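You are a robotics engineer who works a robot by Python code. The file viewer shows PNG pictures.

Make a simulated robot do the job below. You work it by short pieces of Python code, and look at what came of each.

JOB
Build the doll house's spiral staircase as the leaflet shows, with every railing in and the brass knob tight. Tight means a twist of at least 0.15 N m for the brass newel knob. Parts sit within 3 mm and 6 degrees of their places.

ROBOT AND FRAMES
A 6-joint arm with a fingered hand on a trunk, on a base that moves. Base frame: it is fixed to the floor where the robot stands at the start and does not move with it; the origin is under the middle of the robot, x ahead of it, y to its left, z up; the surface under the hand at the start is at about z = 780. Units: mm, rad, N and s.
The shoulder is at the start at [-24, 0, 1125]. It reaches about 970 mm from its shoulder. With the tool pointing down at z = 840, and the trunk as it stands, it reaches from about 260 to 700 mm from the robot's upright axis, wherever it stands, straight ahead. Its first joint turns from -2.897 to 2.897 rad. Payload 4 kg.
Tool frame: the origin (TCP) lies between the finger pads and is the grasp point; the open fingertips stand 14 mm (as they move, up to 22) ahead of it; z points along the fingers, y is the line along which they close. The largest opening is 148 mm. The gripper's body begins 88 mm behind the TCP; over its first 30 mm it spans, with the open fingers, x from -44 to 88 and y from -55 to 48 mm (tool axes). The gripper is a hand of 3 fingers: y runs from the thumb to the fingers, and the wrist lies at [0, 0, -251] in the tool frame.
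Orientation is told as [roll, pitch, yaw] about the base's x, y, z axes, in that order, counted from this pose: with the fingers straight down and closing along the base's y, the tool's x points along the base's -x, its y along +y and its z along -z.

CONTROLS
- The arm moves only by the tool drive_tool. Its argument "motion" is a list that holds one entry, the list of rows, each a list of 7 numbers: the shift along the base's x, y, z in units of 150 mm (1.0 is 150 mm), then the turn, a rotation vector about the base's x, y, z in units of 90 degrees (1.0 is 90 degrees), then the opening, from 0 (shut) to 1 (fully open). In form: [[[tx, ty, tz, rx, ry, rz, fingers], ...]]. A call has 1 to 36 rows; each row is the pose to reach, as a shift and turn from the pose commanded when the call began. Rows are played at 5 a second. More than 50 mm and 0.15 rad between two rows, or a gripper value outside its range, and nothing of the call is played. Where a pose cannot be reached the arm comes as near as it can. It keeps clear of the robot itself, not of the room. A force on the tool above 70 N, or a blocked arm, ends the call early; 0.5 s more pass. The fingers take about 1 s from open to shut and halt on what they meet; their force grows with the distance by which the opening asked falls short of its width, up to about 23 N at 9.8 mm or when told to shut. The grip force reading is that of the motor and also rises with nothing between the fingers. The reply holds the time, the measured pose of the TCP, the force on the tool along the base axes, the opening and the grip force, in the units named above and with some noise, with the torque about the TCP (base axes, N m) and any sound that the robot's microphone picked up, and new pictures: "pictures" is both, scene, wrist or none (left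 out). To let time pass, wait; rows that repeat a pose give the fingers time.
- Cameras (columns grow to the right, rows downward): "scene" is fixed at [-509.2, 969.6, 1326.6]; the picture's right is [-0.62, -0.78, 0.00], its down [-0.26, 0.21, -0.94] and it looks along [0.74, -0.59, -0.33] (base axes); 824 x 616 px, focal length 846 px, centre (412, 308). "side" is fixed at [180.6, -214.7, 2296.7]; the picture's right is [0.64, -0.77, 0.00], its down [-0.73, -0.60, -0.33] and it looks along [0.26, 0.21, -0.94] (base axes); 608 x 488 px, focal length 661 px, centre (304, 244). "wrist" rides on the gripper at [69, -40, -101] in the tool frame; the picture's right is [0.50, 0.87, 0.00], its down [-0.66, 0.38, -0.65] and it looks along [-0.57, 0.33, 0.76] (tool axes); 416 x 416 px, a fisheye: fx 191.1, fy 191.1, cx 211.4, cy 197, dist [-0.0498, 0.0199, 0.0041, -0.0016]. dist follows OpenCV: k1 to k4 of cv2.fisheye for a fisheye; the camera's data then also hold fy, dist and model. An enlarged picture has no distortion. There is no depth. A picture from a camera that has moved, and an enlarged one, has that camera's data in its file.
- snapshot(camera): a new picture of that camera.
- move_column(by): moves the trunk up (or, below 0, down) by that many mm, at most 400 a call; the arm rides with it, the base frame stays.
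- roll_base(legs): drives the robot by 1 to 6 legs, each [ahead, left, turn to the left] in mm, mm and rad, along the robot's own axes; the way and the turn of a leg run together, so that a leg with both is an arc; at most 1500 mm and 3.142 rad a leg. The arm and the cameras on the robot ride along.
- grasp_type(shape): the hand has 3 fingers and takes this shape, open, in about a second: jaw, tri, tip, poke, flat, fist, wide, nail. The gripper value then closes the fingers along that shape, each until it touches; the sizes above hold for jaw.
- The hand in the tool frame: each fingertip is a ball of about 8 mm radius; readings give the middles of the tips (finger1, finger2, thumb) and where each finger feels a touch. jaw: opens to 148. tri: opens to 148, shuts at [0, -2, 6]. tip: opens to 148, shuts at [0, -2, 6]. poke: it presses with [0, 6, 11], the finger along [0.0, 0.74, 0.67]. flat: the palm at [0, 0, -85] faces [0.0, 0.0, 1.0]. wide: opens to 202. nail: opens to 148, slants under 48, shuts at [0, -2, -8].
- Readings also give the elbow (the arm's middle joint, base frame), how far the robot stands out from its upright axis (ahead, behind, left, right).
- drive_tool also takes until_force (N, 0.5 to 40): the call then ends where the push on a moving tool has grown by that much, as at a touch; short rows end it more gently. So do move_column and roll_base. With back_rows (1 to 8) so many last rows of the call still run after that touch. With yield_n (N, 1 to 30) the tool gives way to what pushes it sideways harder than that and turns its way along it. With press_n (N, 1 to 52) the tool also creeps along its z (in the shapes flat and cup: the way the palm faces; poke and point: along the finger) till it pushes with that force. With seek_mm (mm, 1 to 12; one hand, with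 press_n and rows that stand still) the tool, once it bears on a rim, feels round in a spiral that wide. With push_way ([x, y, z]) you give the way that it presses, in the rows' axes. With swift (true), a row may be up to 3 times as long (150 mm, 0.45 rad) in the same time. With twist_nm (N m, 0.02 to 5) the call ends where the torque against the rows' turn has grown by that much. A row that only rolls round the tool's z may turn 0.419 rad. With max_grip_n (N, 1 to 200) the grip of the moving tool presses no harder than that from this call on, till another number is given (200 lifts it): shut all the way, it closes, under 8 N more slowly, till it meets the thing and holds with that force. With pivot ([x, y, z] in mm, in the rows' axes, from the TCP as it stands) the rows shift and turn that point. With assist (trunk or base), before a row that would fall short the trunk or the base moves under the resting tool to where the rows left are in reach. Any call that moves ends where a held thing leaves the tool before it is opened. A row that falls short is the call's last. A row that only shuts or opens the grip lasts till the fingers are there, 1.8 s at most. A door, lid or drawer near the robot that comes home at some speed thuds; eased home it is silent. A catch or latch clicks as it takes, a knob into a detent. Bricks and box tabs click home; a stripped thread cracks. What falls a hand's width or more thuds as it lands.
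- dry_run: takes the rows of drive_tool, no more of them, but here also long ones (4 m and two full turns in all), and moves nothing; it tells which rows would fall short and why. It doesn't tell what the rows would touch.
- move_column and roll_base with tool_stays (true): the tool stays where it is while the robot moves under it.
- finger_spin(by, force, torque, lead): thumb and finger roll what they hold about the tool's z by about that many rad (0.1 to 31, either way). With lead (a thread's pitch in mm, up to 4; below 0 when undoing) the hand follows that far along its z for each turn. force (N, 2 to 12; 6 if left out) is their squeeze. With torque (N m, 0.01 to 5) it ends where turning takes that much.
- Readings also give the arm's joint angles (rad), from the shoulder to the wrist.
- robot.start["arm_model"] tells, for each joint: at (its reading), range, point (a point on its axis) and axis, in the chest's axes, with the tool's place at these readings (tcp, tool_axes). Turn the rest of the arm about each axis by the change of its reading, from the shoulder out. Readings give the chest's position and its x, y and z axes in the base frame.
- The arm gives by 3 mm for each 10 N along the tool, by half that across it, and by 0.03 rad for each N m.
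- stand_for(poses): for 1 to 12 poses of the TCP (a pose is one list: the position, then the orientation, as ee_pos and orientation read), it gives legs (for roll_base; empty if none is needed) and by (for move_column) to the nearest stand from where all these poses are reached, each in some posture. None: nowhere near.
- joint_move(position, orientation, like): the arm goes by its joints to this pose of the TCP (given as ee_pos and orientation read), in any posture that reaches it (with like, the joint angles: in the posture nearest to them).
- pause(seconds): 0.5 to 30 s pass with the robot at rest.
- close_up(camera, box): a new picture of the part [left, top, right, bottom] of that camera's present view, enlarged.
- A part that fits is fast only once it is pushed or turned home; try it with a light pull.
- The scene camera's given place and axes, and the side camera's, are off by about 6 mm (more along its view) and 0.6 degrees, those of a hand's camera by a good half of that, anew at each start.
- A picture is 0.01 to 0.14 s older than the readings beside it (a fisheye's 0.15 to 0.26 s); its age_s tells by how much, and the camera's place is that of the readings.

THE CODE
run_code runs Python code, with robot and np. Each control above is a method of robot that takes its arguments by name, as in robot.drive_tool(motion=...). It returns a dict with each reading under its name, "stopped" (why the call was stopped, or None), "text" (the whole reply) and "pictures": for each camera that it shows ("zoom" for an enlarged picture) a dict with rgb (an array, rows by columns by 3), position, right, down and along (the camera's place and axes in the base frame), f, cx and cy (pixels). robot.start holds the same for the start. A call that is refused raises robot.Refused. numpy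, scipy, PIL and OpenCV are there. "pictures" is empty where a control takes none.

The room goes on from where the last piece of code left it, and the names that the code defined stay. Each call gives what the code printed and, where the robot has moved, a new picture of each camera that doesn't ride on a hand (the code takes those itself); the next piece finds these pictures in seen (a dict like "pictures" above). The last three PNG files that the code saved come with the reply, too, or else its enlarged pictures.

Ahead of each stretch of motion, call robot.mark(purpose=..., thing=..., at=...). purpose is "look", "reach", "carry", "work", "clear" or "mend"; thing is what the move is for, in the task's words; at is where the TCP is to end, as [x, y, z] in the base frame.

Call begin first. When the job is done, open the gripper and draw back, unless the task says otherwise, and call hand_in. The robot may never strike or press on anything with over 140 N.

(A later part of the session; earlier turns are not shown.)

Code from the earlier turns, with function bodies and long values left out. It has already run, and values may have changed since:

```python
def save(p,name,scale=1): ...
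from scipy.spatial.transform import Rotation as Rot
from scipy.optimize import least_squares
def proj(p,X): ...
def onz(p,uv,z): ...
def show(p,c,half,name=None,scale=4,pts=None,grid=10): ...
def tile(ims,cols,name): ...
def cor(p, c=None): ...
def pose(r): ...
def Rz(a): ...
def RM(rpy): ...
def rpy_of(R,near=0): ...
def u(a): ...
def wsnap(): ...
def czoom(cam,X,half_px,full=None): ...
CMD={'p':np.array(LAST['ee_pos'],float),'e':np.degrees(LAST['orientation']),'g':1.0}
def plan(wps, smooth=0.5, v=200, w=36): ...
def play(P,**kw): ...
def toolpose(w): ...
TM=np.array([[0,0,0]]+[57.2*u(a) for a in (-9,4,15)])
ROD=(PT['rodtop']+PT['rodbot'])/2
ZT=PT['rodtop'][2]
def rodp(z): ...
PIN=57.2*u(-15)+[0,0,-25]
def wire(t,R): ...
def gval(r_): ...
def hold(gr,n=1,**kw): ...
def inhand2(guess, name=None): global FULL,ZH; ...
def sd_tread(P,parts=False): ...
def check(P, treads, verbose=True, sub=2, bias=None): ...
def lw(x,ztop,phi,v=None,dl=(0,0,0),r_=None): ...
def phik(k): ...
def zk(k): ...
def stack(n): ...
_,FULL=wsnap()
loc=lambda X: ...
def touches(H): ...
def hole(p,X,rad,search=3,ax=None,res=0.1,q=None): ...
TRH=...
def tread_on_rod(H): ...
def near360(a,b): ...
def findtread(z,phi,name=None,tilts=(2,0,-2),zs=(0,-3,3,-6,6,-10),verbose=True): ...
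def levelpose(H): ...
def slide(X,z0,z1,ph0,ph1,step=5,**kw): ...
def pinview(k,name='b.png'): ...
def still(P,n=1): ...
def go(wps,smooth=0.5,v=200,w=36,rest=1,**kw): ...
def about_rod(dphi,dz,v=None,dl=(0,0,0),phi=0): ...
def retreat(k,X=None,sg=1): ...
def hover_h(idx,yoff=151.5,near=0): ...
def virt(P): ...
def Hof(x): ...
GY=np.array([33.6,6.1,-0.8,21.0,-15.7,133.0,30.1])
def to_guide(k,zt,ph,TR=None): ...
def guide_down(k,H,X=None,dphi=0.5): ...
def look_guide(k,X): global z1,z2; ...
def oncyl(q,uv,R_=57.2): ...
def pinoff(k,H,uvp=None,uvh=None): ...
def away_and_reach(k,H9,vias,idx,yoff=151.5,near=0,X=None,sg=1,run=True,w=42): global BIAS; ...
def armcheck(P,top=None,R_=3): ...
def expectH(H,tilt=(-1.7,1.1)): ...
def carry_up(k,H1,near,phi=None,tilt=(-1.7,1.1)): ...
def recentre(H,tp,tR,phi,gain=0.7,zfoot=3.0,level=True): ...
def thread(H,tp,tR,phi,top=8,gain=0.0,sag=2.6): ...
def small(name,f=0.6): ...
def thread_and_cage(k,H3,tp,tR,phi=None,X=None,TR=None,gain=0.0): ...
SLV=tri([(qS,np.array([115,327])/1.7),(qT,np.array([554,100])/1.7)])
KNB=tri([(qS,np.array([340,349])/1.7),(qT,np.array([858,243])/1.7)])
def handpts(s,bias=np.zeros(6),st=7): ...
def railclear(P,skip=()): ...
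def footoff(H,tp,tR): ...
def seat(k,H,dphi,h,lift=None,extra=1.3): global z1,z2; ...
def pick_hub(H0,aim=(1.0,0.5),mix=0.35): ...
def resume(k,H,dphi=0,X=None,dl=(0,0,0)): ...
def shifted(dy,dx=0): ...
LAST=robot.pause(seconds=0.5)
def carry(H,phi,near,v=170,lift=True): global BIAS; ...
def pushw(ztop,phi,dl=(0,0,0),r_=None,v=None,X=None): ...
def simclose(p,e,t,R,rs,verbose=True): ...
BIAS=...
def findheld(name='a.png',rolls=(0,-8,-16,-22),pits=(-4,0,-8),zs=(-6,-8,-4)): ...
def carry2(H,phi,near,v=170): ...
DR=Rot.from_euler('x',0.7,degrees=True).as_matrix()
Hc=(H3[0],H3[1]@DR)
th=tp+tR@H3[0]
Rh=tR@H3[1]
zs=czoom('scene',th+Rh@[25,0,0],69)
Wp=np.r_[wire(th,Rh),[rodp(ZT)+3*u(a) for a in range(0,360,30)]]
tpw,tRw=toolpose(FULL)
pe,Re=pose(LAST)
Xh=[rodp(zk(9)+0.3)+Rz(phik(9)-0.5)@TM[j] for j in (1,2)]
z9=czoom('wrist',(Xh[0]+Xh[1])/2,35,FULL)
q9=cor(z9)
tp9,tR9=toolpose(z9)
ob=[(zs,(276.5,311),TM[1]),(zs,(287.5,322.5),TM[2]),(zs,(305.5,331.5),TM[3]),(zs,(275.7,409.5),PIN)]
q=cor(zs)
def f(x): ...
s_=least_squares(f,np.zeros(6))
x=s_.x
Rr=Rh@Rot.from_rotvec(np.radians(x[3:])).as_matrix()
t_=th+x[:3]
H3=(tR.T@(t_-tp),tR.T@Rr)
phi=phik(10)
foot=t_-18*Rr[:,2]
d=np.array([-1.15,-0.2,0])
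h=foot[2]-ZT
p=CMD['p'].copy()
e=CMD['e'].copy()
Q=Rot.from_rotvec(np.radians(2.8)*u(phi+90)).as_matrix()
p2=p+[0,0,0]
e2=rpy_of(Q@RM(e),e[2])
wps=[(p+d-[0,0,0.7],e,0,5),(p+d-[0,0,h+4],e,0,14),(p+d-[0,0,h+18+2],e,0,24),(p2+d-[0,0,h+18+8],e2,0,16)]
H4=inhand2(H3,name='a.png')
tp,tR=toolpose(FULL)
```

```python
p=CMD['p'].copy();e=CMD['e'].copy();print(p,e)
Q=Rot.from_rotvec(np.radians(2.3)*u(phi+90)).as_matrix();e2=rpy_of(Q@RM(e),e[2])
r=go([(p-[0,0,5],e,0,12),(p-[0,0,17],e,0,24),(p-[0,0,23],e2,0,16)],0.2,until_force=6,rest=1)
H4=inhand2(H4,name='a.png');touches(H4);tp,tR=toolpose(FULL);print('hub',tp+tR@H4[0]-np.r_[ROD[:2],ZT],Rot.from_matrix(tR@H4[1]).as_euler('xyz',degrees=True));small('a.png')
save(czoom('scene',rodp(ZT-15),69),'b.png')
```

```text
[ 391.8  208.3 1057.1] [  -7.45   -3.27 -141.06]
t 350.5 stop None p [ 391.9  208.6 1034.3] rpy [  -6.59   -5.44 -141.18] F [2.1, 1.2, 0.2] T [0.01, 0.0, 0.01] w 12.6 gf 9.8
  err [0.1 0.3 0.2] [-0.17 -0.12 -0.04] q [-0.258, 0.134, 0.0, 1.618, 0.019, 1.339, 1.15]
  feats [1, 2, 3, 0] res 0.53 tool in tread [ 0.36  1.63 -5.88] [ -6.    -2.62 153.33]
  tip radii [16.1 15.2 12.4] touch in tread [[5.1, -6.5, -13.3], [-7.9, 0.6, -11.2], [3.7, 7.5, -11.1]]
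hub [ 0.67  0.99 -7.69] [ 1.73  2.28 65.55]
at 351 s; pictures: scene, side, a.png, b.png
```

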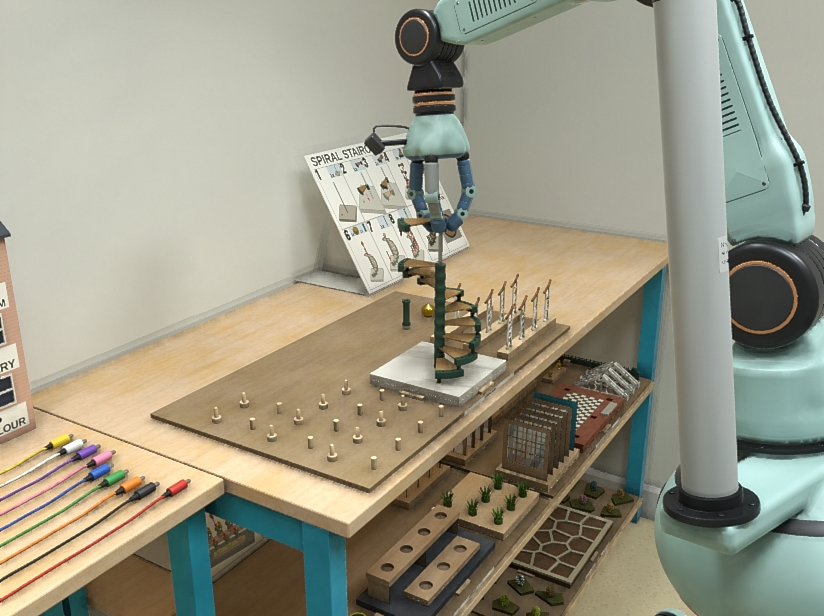

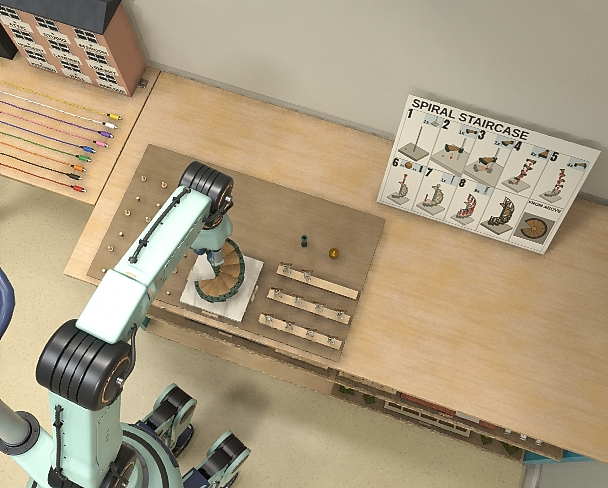

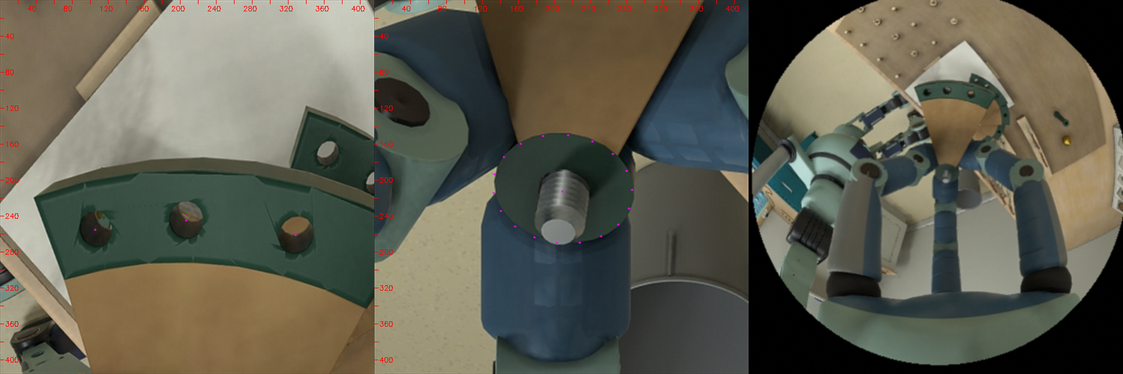

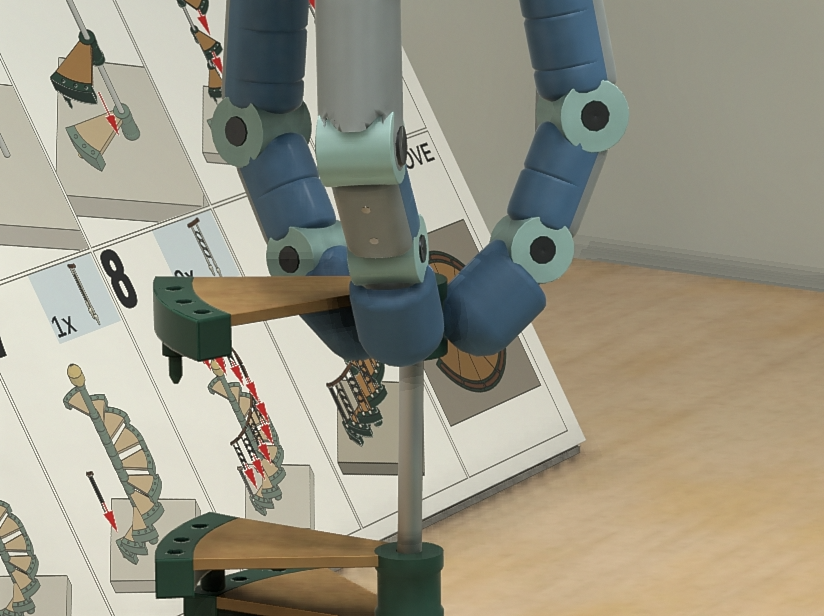

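```python
zt,ph=tread_on_rod(H4);ph=near360(ph,phi);print(zt,ph,levelpose(H4))
c=np.r_[CMD['p'],CMD['e']];P0=np.array([np.r_[c,gval(17.5)],np.r_[c,gval(22)]]);cc=virt(P0)
P=plan([lw(x,zt-0.6,ph) for x in TRH],0.25,v=50,w=30);CMD.update(cc)
ck=check(np.r_[P0,P],[(zt,ph)]);ws=[lw(GY,z,phik(10)) for z in np.linspace(ZT-8,zk(10),5)];o,Q=armcheck(np.r_[P,[np.r_[w[0],w[1],w[2]] for w in ws]])
if ck[2:,1].min()>0.8 and ck[2:,0].min()>2:
    to_guide(10,zt,ph);H6=findtread(zt-1.5,ph,'a.png');small('a.png');x=levelpose(H6);x[5]=near360(x[5],133);dd=x-GY[:6];print(x,dd)
    if np.abs(dd[:3]).max()<2.5 and abs(dd[5])<4:
        H8=guide_down(10,H6,dphi=-0.4)
        small('a.png');small('b.png',0.75)
        try: d=pinoff(10,H8)
        except Exception as e: print(e)
```

```text
bias [ 0.08  1.34 -0.41 -0.1  -0.11  0.03]
1039.5205044391041 425.5549955097319 [  0.49   1.53  -5.84  -6.52  -5.43 153.33]
  rod [ 0.8  7.7 10.8 10.2  9.5  8.9  7.5  5.   2.6  1.9]
  tread [-4.6  2.3  4.3  4.7  4.1  3.4  2.8  2.2  2.2  1.2]
  base min 203.8
  arm-rod 151.0 ik res 0.0 q min [-0.54  0.09  0.    1.43 -0.4   1.25  1.19] max [-0.27  0.35  0.    1.68 -0.01  1.59  1.85]
at 351 s; pictures: none, as the robot has not moved
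```

```python
to_guide(10,zt,ph);H6=findtread(zt-1.5,ph,'a.png');small('a.png');x=levelpose(H6);x[5]=near360(x[5],133);dd=x-GY[:6];print(x,dd)
if np.abs(dd[:3]).max()<2.5 and abs(dd[5])<4:
    H8=guide_down(10,H6,dphi=-0.4)
    small('a.png');small('b.png',0.75)
    try: d=pinoff(10,H8)
    except Exception as e: print(e)
```

```text
t 353.5 stop None p [ 402.5  243.9 1036.7] rpy [  21.14  -15.64 -161.17] F [0.5, 0.0, 0.2] T [-0.02, -0.03, 0.03] w 52.8 gf 0.2
  err [ 0.78  2.75 -1.23] [ 0.04 -0.05  0.3 ] q [-0.545, 0.319, 0.0, 1.421, -0.396, 1.595, 1.808]
  feats [1, 2, 3, 0] res 0.1 tool in tread [32.94  7.75  1.21] [ 18.52 -14.19 135.18]
  tread at [   1.06    1.66 1037.57] [-0.63  2.92 64.13]
[ 33.41   7.87  -0.56  21.12 -15.81 134.52] [ 0.11  1.77  0.84  0.12 -0.11  1.52]
  bias [-1.14  0.91 -1.07  0.02 -0.21  0.12]
t 356.6 stop None p [403.1 242.2 997. ] rpy [  20.86  -15.36 -162.09] F [-0.3, -0.5, 0.5] T [-0.02, 0.03, 0.0] w 42.2 gf 0.8
  err [ 0.27  1.81 -1.04] [-0.12  0.13  0.15] q [-0.529, 0.349, 0.0, 1.489, -0.393, 1.497, 1.845]
[[20.4, 9.9, 1.9], [-20.8, 17.2, 14.9], [4.8, -30.3, -3.0]]
  feats [1, 2, 3, 0] res 0.15 tool in tread [33.72  5.09 -0.62] [ 20.56 -16.71 132.79]
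  tread at [ -1.18  -0.28 997.52] [-1.16 -0.55 65.27]
[ 33.64   5.26  -0.4   20.95 -15.49 132.67] [ 0.34 -0.84  1.   -0.05  0.21 -0.33]
  0 gap 0.64 at [ 42.3 -17.2  -3.3] rod 37.85 low -17.8
  1 gap 0.27 at [1.8 8.3 0.3] rod 0.14 low -1.0
  2 gap -0.76 at [56.8 20.1 -8.2] rod 57.61 low -24.8
  rod clearance: fingers 5.6 body 29.0
  hole px [179.5 202.4] 0.94
  pin px [188.1 234.3] pin-hole (radial,tangential,up) [-0.    0.14  5.27] by model [-1.81 -0.58  3.49]
at 357 s; pictures: scene, side, a.png, b.png
```

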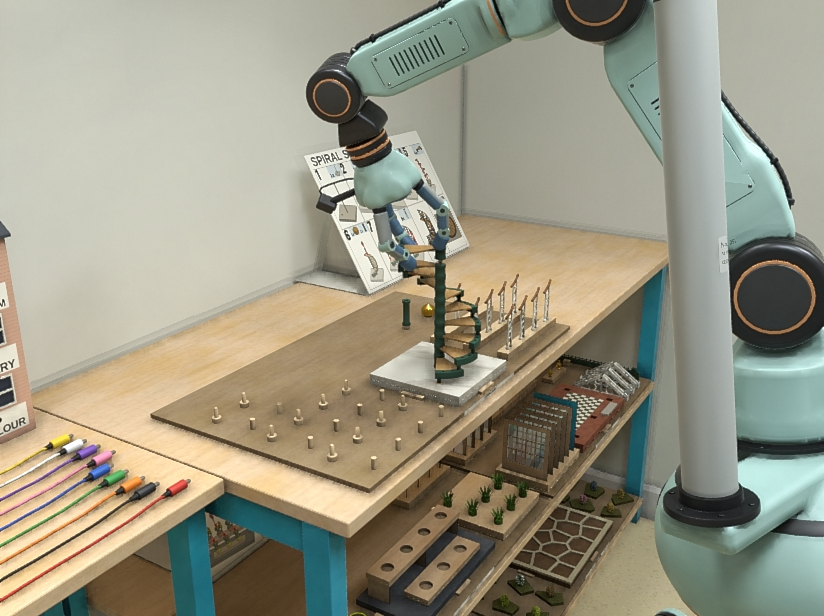

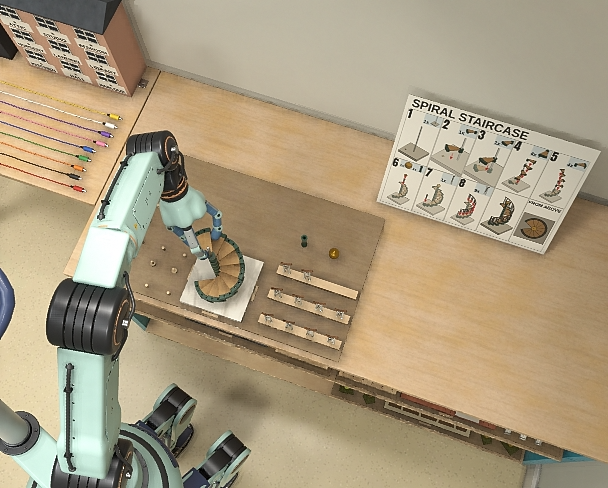

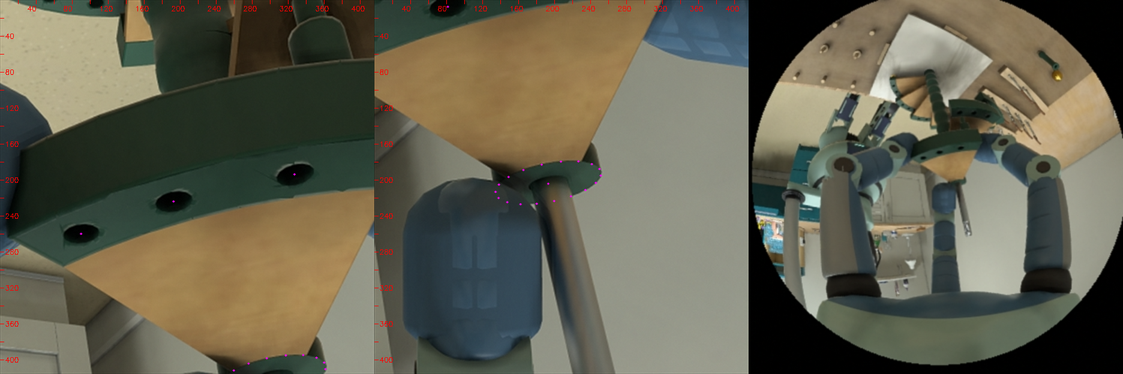

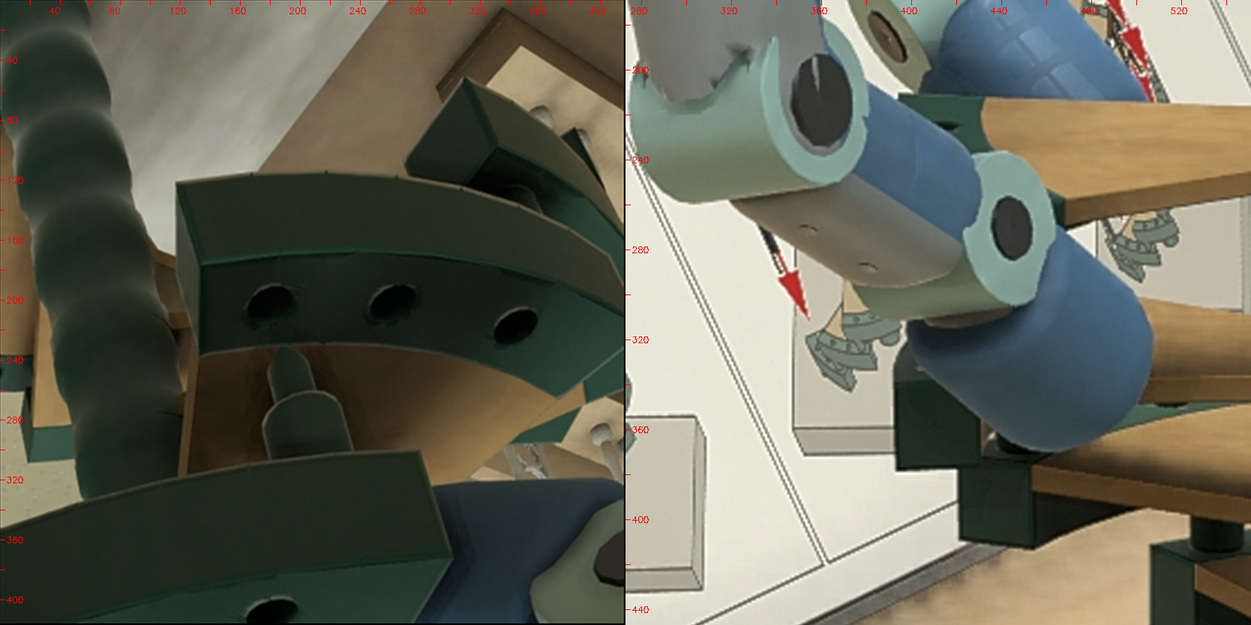

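```python
H9=seat(10,H8,0.0,4.8,lift=1.5,extra=2.5)
save(czoom('scene',rodp(zk(10)-20),69),'a.png')
```

```text
t 358.9 stop stopped in row 9: the force on the tool changed by as much as was asked; the commanded pose now lies on the row's line, as far along as the tool got p [401.8 241.1 986.2] rpy [  20.57  -15.36 -161.92] F [-0.2, 0.3, 0.0] T [0.02, -0.03, 0.05] w 49.0 gf 0.1
t: 358.9
ee_pos: [401.8, 241.1, 986.2]
orientation: [0.359, -0.268, -2.826]
force: [-0.2, 0.3, 0.0]
torque: [0.02, -0.03, 0.05]
grip_width: 49.0
gripper_force: 0.1
shape: jaw
fingertips: [[28.6, 16.0, 5.3], [-27.4, 15.7, 5.6], [-0.6, -31.6, 6.0]]
joint angles: [-0.525, 0.353, 0.0, 1.51, -0.389, 1.47, 1.85]
elbow: [154.4, 174.7, 1331.3]
joints allow a turn about the tool's z of: [1.047, -4.712]
tru
None
  feats [1, 2, 3, 0] res 0.15 tool in tread [33.11  6.09 -1.04] [ 19.76 -14.07 133.19]
  tread at [ -0.23   0.04 989.11] [ 0.41  1.42 64.99]
want 987.8664829286944 65.30000000000001
at 359 s; pictures: scene, side, b.png, a.png
```

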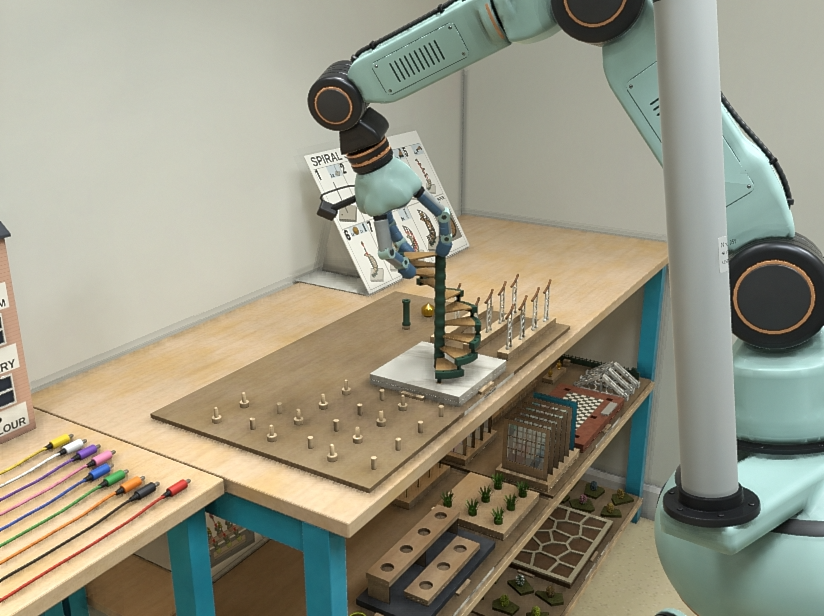

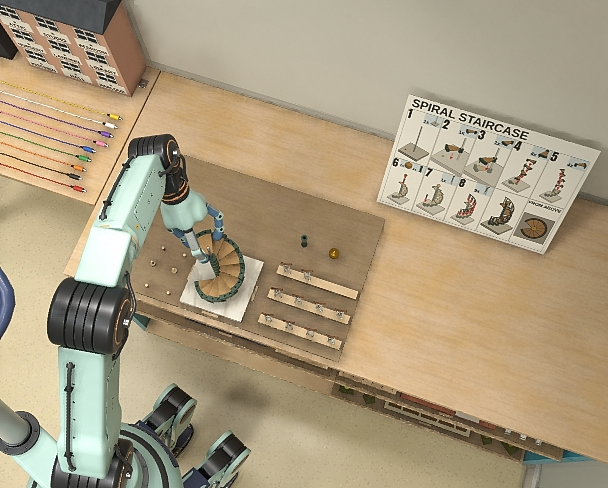

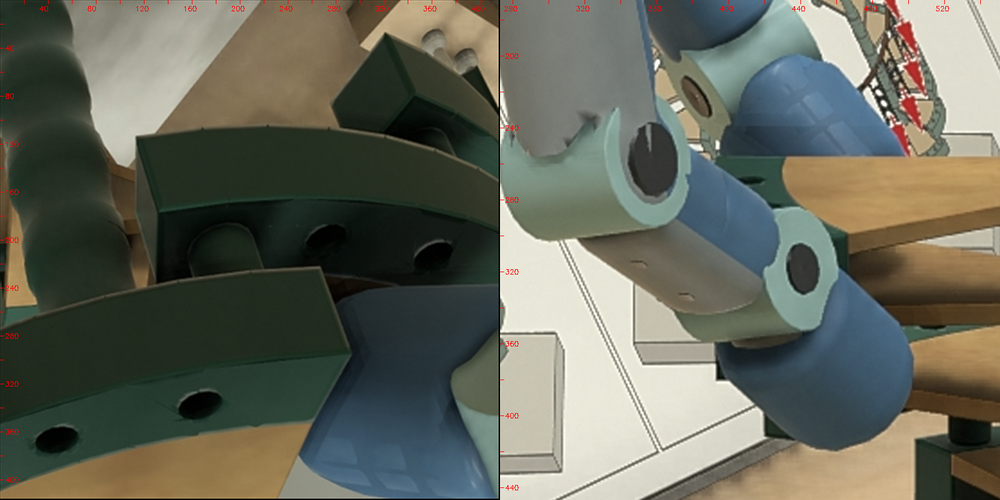

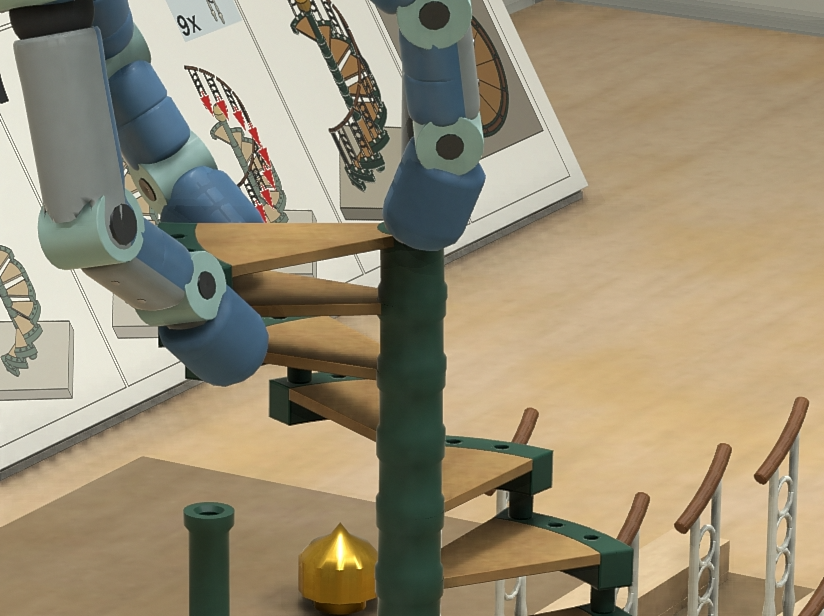

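```python
Xs=np.r_[levelpose(H9),32];Xs[5]=near360(Xs[5],133);print(Xs,SLV,KNB)
tread_on_rod(H9);wr=retreat(10,Xs);print(wr[-1])
P1=plan(wr,0.3);c1=check(P1,stack(10),False);c=virt(P1);b=BIAS.copy();BIAS=np.zeros(6)
pS=np.array(SLV[0])+[0,0,-10.5];eS=np.array([0,0,-160.])
wps=[(np.array([450,275,1028]),np.array([12,-9,-161]),gval(28)),(np.array([535,215,975]),np.array([2,-2,-160]),gval(22)),(pS+[-6,8,62],eS,gval(20.5)),(pS+[0,0,34],eS,gval(20.5),70)]
P2=plan(wps,0.5,w=42);c2=check(P2,stack(10),False);o,Q=armcheck(P2);rc=railclear(P2);CMD.update(c);BIAS=b
print(c1[:,:2].round(1).T.tolist(),len(P2),c2[:,:2].min(0),rc)
```

```text
[ 33.3    6.03  -1.82  20.55 -15.34 132.99  32.  ] (array([589.33, 120.36, 843.02]), [np.float64(0.17127366289284654), np.float64(0.17127366289281706)]) (array([614.53,  49.91, 816.69]), [np.float64(0.550938567964354), np.float64(0.5509385679643046)])
  bias [-0.11  0.19  0.55 -0.02  0.01 -0.1 ]
(array([ 407.18,  262.8 , 1021.5 ]), array([  20.57,  -15.36, -161.61]), 0.3621621621621621, 140)
  arm-rod 100.0 ik res 0.0 q min [-0.55  0.37  0.    1.15 -0.37  1.11  1.27] max [-0.05  0.69  0.    1.37 -0.01  1.57  1.83]
[[1.7, 2.6, 3.5, 6.7, 12.5], [0.9, 2.1, 2.7, 8.4, 16.1]] 13 [13.58 19.67] [204.   203.97 195.49 174.64 146.04 118.84  91.43  65.36  47.32  41.83  40.59  40.24  40.1 ]
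at 359 s; pictures: none, as the robot has not moved
```

```python
robot.mark(purpose='clear',thing='tenth tread',at=wr[-1][0].tolist());play(P1);BIAS=np.zeros(6)
robot.mark(purpose='reach',thing='green sleeve',at=pS.tolist());play(still(P2))
_,FULL=wsnap();S0=np.array(SLV[0])
def cylpts(top,ax,spec,n=24):
    ax=np.array(ax,float);a=np.cross(ax,[1,0,0]);a/=np.linalg.norm(a);b=np.cross(ax,a);tt=np.linspace(0,2*np.pi,n,endpoint=False)
    return np.concatenate([top-ax*z+r_*(np.cos(tt)[:,None]*a+np.sin(tt)[:,None]*b) for r_,z in spec])
zw=czoom('wrist',S0-[0,0,20],35,FULL);zs=czoom('scene',S0-[0,0,20],69)
Cp=cylpts(S0,[0,0,1],[(7.5,0),(7.5,46)])
tile([show(zw,(208,208),208,None,2,proj(cor(zw),Cp),20),show(zs,(412,308),139,None,3,proj(cor(zs),Cp),20)],2,'a.png')
save(czoom('scene',rodp(zk(6)),138),'b.png')
```

```text
t 360.4 stop None p [ 407.7  263.  1022.7] rpy [  20.17  -14.9  -161.92] F [0.3, -0.1, 0.1] T [-0.02, 0.01, 0.03] w 53.0 gf 0.0
  err [0.52 0.2  1.2 ] [-0.4   0.46 -0.31] q [-0.562, 0.363, 0.0, 1.389, -0.377, 1.576, 1.843]
t 363.5 stop None p [589.6 121.7 868.7] rpy [  -0.52    0.11 -160.2 ] F [0.6, 0.2, 0.3] T [-0.02, -0.01, 0.01] w 24.8 gf 0.0
  err [0.27 1.34 2.18] [-0.52  0.11 -0.2 ] q [-0.049, 0.689, 0.0, 1.147, -0.002, 1.121, 1.276]
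at 364 s; pictures: scene, side, a.png, b.png
```

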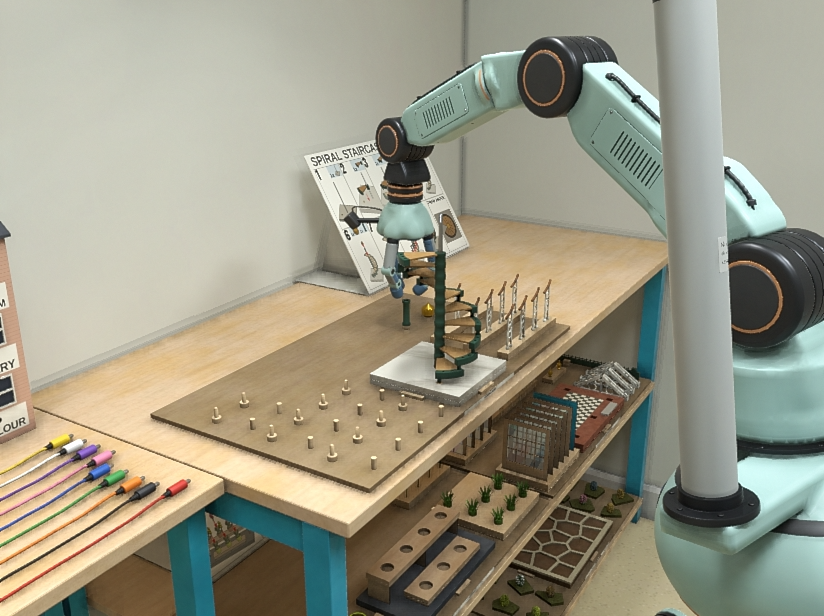

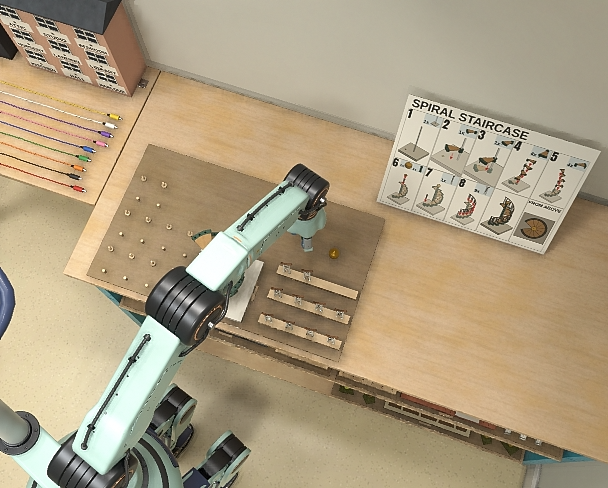

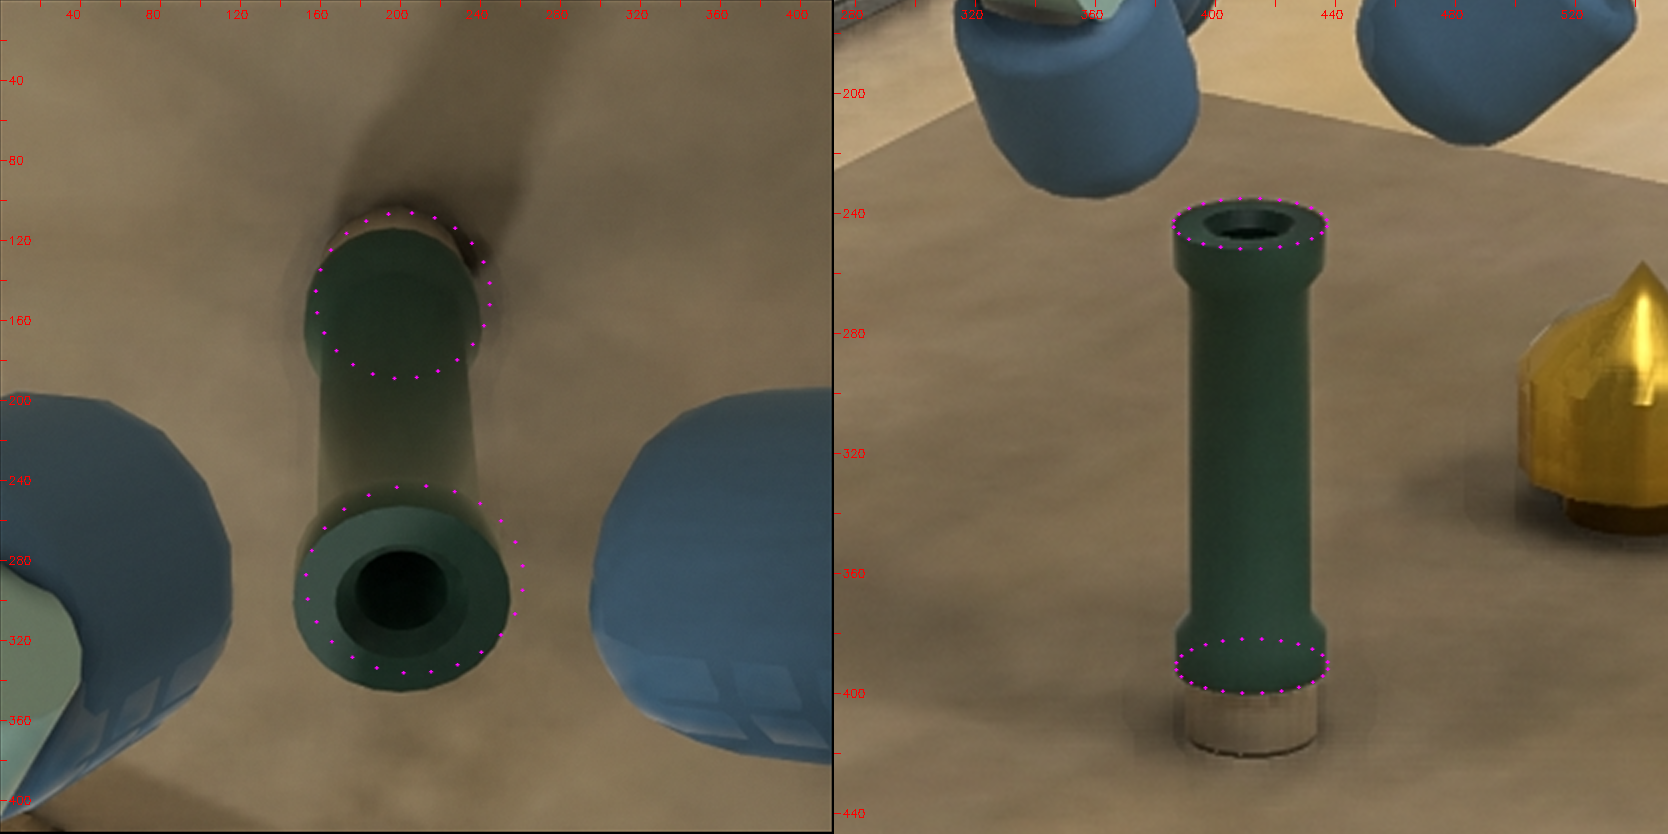

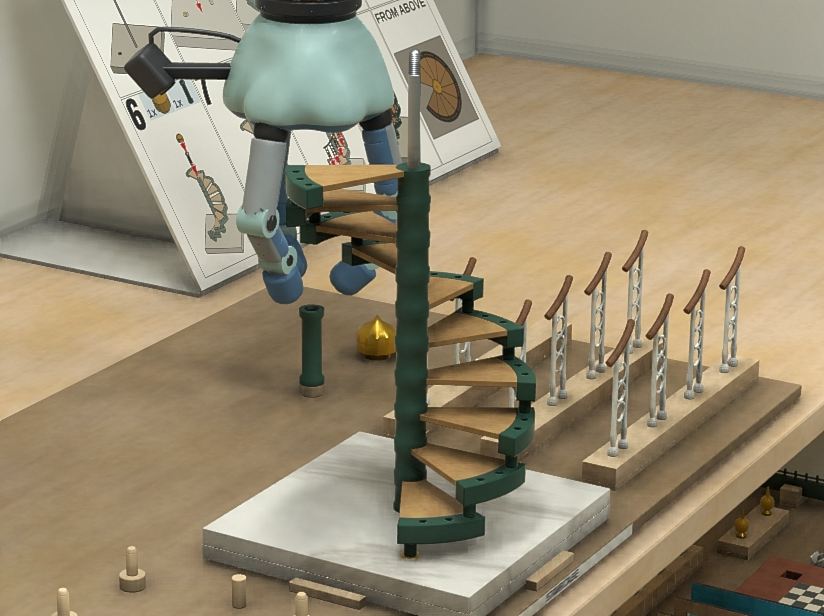

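```python
tp,tR=toolpose(zw);St=onz(cor(zw),np.array([201,299.3]),843.0);print(St,St-tp,tp)
e=CMD['e']+[0.3,0,0]
d=St+[0,0,-10.5]-tp;print(d)
r=go([(CMD['p']+d*[1,1,0.35],e,None,25),(CMD['p']+d,e,None,25)],0.3,until_force=3)
_,FULL=wsnap();tp,tR=toolpose(FULL);zw=czoom('wrist',tp-[0,0,8],35,FULL);zs=czoom('scene',S0-[0,0,20],69)
Cp=cylpts(np.r_[tp[:2],tp[2]+10.5],[0,0,1],[(7.5,0),(7.5,46)])
tile([show(zw,(208,208),208,None,2,proj(cor(zw),Cp),20),show(zs,(412,308),139,None,3,proj(cor(zs),Cp),20)],2,'a.png')
```

```text
[587.84 119.9  843.  ] [ -1.45  -2.02 -24.97] [589.29 121.92 867.97]
[ -1.45  -2.02 -35.47]
t 365.7 stop None p [588.9 119.2 832.4] rpy [  -0.11    0.23 -160.31] F [0.2, -0.1, -0.6] T [0.0, -0.01, 0.03] w 24.8 gf 0.0
  err [1.01 0.86 1.35] [-0.41  0.23 -0.31] q [-0.047, 0.723, 0.0, 1.189, -0.007, 1.038, 1.276]
at 366 s; pictures: scene, side, a.png
```

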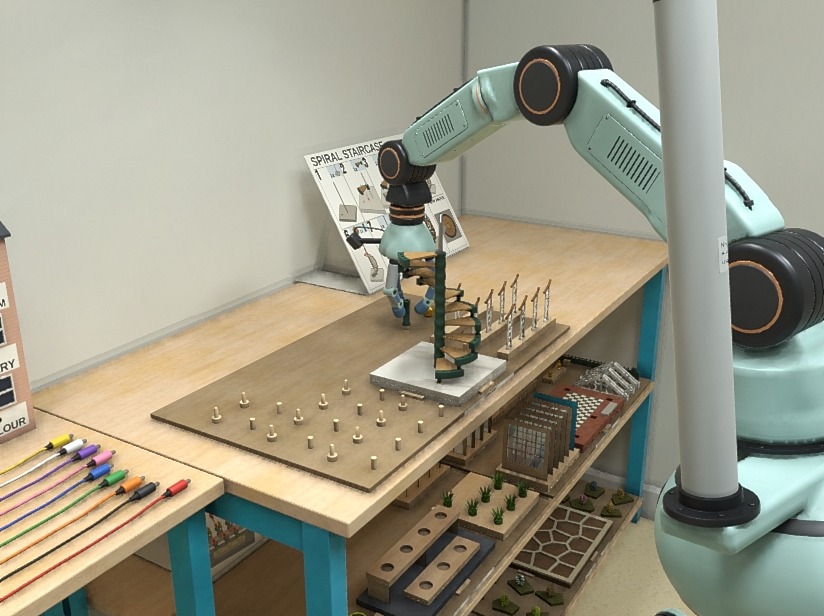

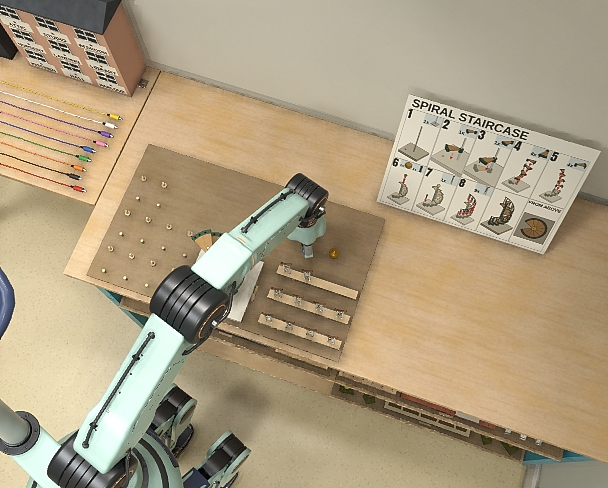

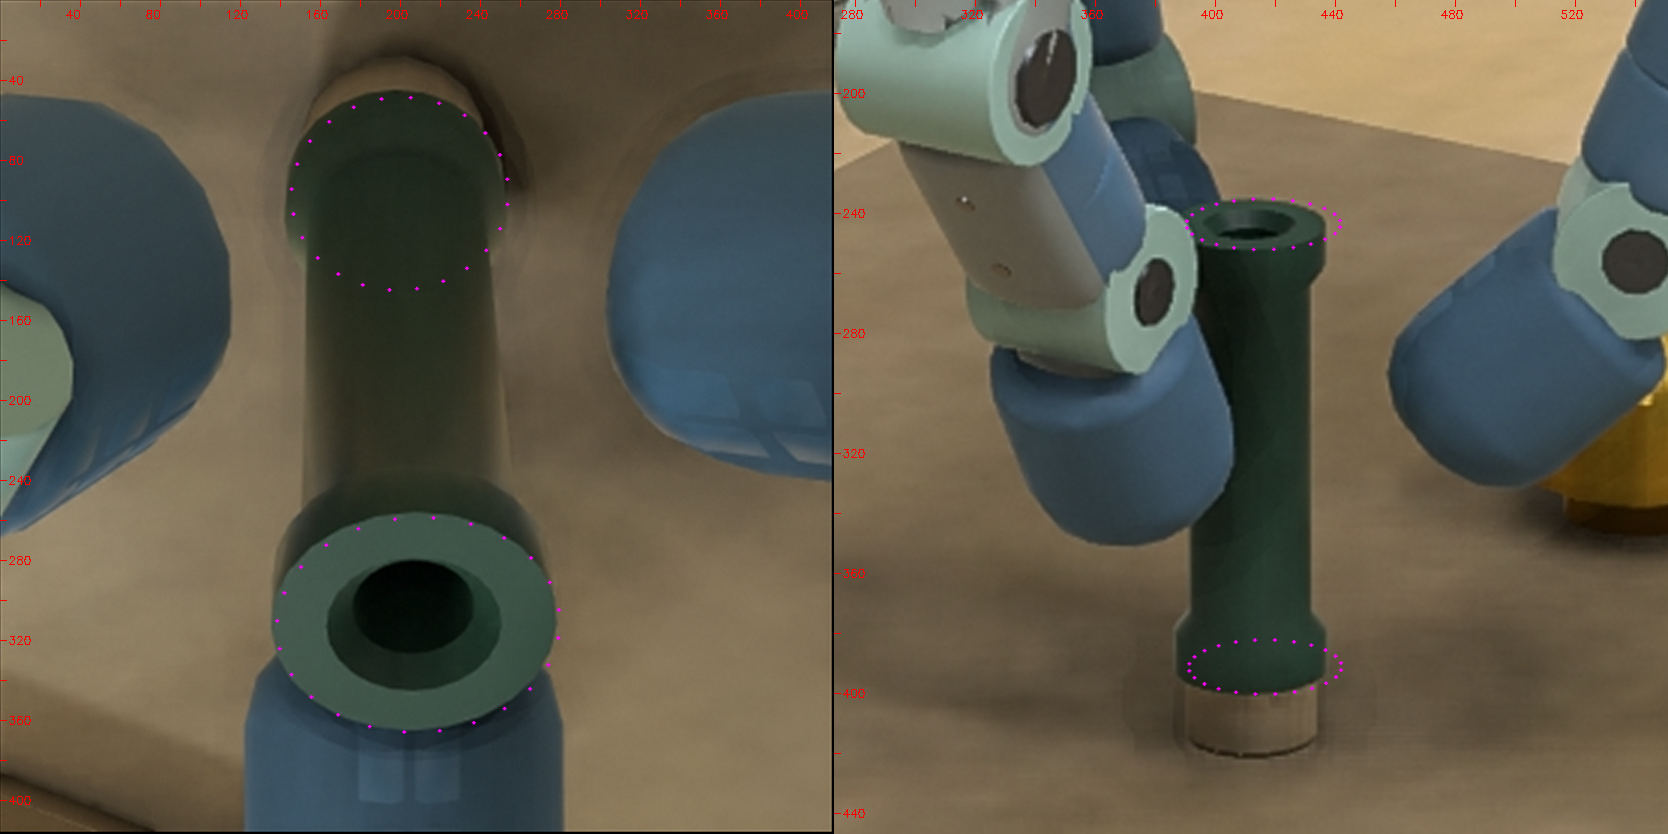

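```python
hold(0,max_grip_n=8);print(LAST.get('touch'),LAST['fingertips'])
def sleeveview(top_t=(0,0,-10.5),ax_t=(0,0,-1),rod=True):
    global FULL,zw,zs,zw2
    _,FULL=wsnap();tp,tR=toolpose(FULL);top=tp+tR@np.array(top_t,float);ax=tR@np.array(ax_t,float)
    zw=czoom('wrist',top-ax*20,35,FULL);zs=czoom('scene',top-ax*30,69)
    Cp=cylpts(top,ax,[(7.5,0),(7.5,46)])
    if rod: Cp=np.r_[Cp,cylpts(rodp(ZT),[0,0,1],[(3,1),(3,12.7)],12)]
    tile([show(zw,(208,208),208,None,2,proj(cor(zw),Cp),20),show(zs,(412,308),139,None,3,proj(cor(zs),Cp),20)],2,'a.png')
sleeveview(rod=False)
```

```text
t 366.8 stop None p [588.9 119.3 832.4] rpy [  -0.11    0.23 -160.31] F [-0.8, 0.4, 0.0] T [-0.01, 0.03, -0.03] w 7.6 gf 8.1
  err [1.01 0.96 1.35] [-0.41  0.23 -0.31] q [-0.047, 0.723, 0.0, 1.189, -0.007, 1.038, 1.276]
[[6.5, 4.2, 6.9], [-5.7, 2.7, 6.4], [1.4, -6.0, 6.0]] [[12.1, 6.9, 5.3], [-9.0, 5.5, 5.2], [0.8, -11.7, 5.9]]
at 367 s; pictures: scene, side, a.png
```

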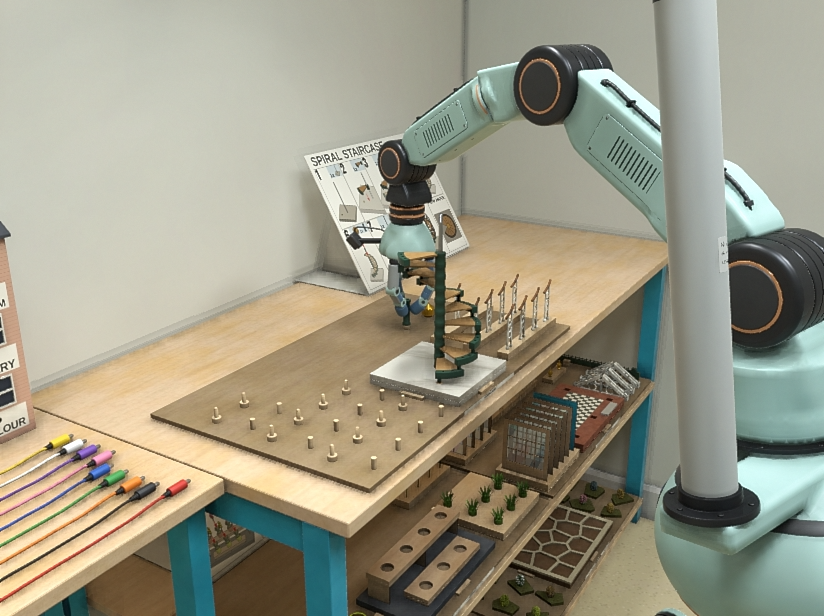

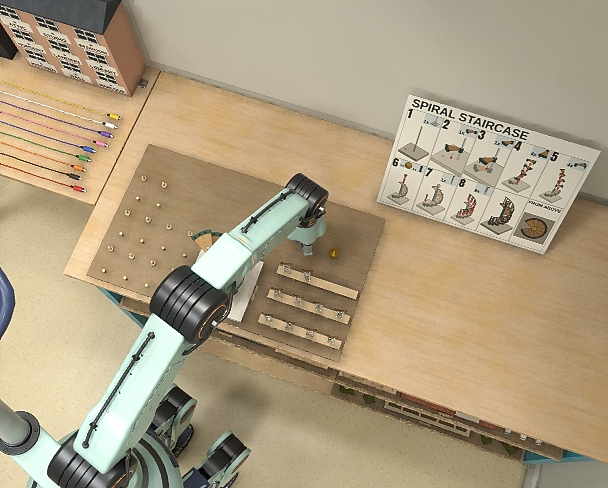

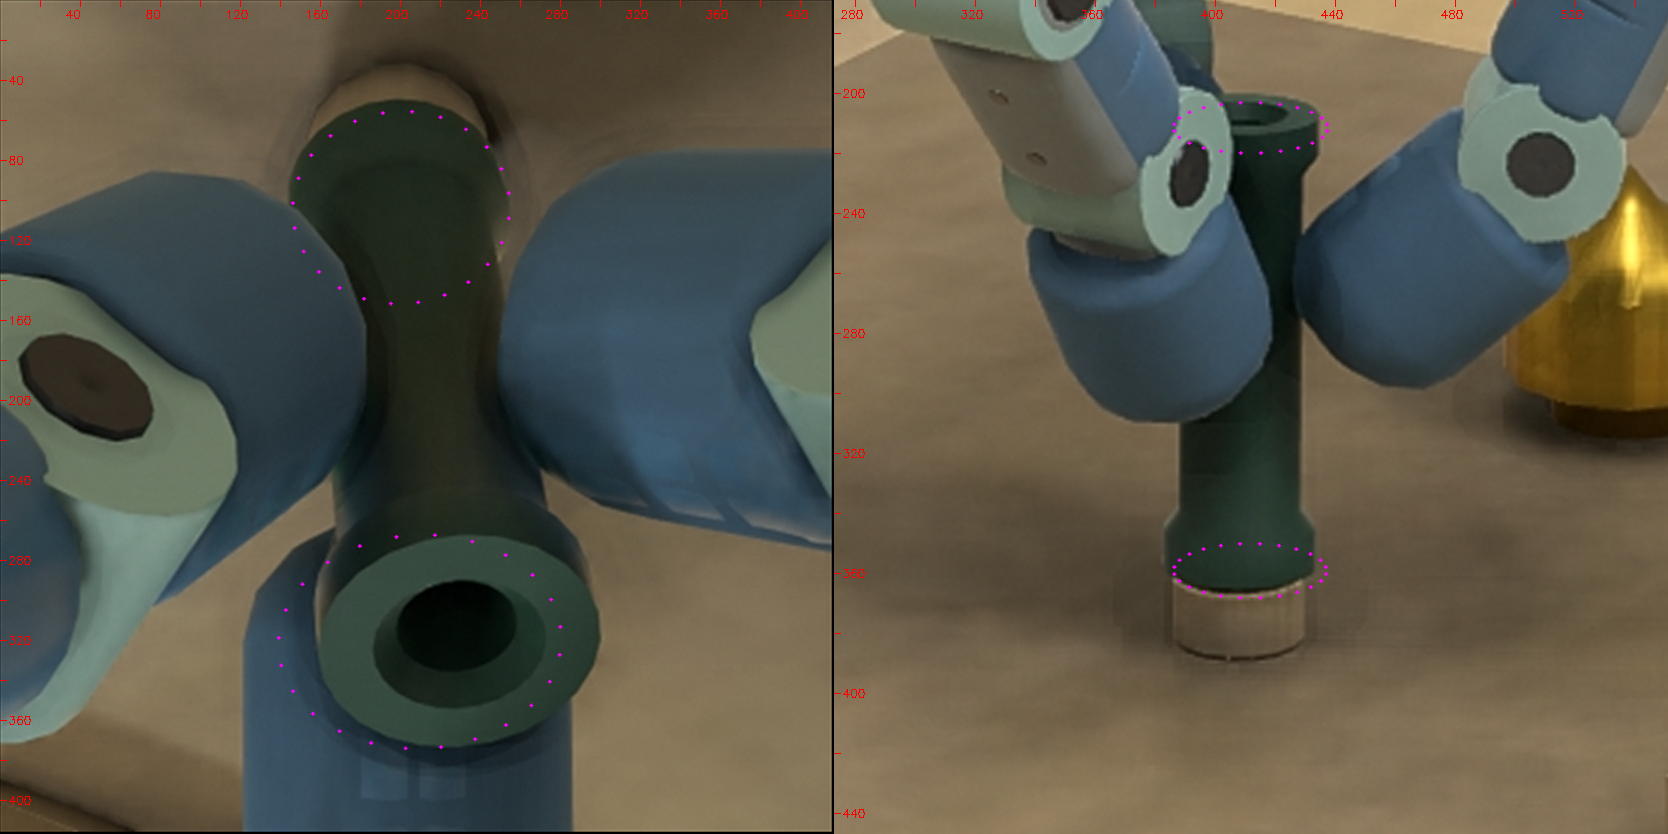

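```python
tp,tR=toolpose(FULL);off=tR@np.array([0.5,0.87,0])*1.5;off[2]=0;p=CMD['p'].copy();e=CMD['e'].copy()
pT=rodp(ZT+5+35.0)-off
wps=[(p-off*0.8+[0,0,2],e,0,8),(p-off+[0,0,17],e,0,28),(p-off+[0,0,30],e,0,70),(p+[-8,4,75],e,0,130),(np.array([490,165,1045]),eS,0),(pT+[28,-12,24],eS,0),(pT+[0,0,20],eS,0),(pT,eS,0,50)]
P=plan(wps,0.5,v=190);c=check(P,stack(10),False);o,Q=armcheck(P)
ft=np.array([s[:3]+[0,0,-35] for s in P]);print(len(P),c[:,:2].min(0),[round(float(min(sd_tread((f-rodp(z))@Rz(ph)) for z,ph in stack(10)))) for f in ft],np.hypot(np.hypot(*(ft-ROD)[:,:2].T),np.maximum(ft[:,2]-ZT,0)).round(0))
robot.mark(purpose='carry',thing='green sleeve',at=rodp(zk(10)+35.5).tolist())
play(still(P));print(LAST.get('touch'),LAST['fingertips']);sleeveview((0.8,1.3,-11))
```

```text
arm-rod 83.0 ik res 0.0 q min [-0.31  0.02  0.    1.18 -0.06  1.04  1.28] max [-0.05  0.72  0.    1.62 -0.02  1.39  1.54]
20 [23.76 73.49] [165, 164, 163, 162, 162, 161, 160, 155, 133, 109, 89, 76, 73, 82, 80, 81, 80, 72, 66, 64] [215. 214. 214. 213. 213. 213. 211. 204. 191. 171. 150. 128. 105.  80.  52.  31.  21.  13.   7.   5.]
t 371.1 stop None p [ 392.7  209.7 1090.6] rpy [  -0.34    0.23 -160.31] F [-0.5, -0.3, 0.1] T [0.01, 0.01, 0.01] w 8.8 gf 8.3
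  err [0.77 0.16 4.  ] [-0.34  0.23 -0.31] q [-0.307, 0.019, 0.0, 1.611, -0.052, 1.326, 1.539]
[[8.0, 4.8, 5.9], [-5.0, 3.5, 6.0], [0.4, -6.8, 6.3]] [[11.2, 6.3, 5.9], [-9.0, 5.5, 5.2], [0.8, -11.7, 5.9]]
at 371 s; pictures: scene, side, a.png
```

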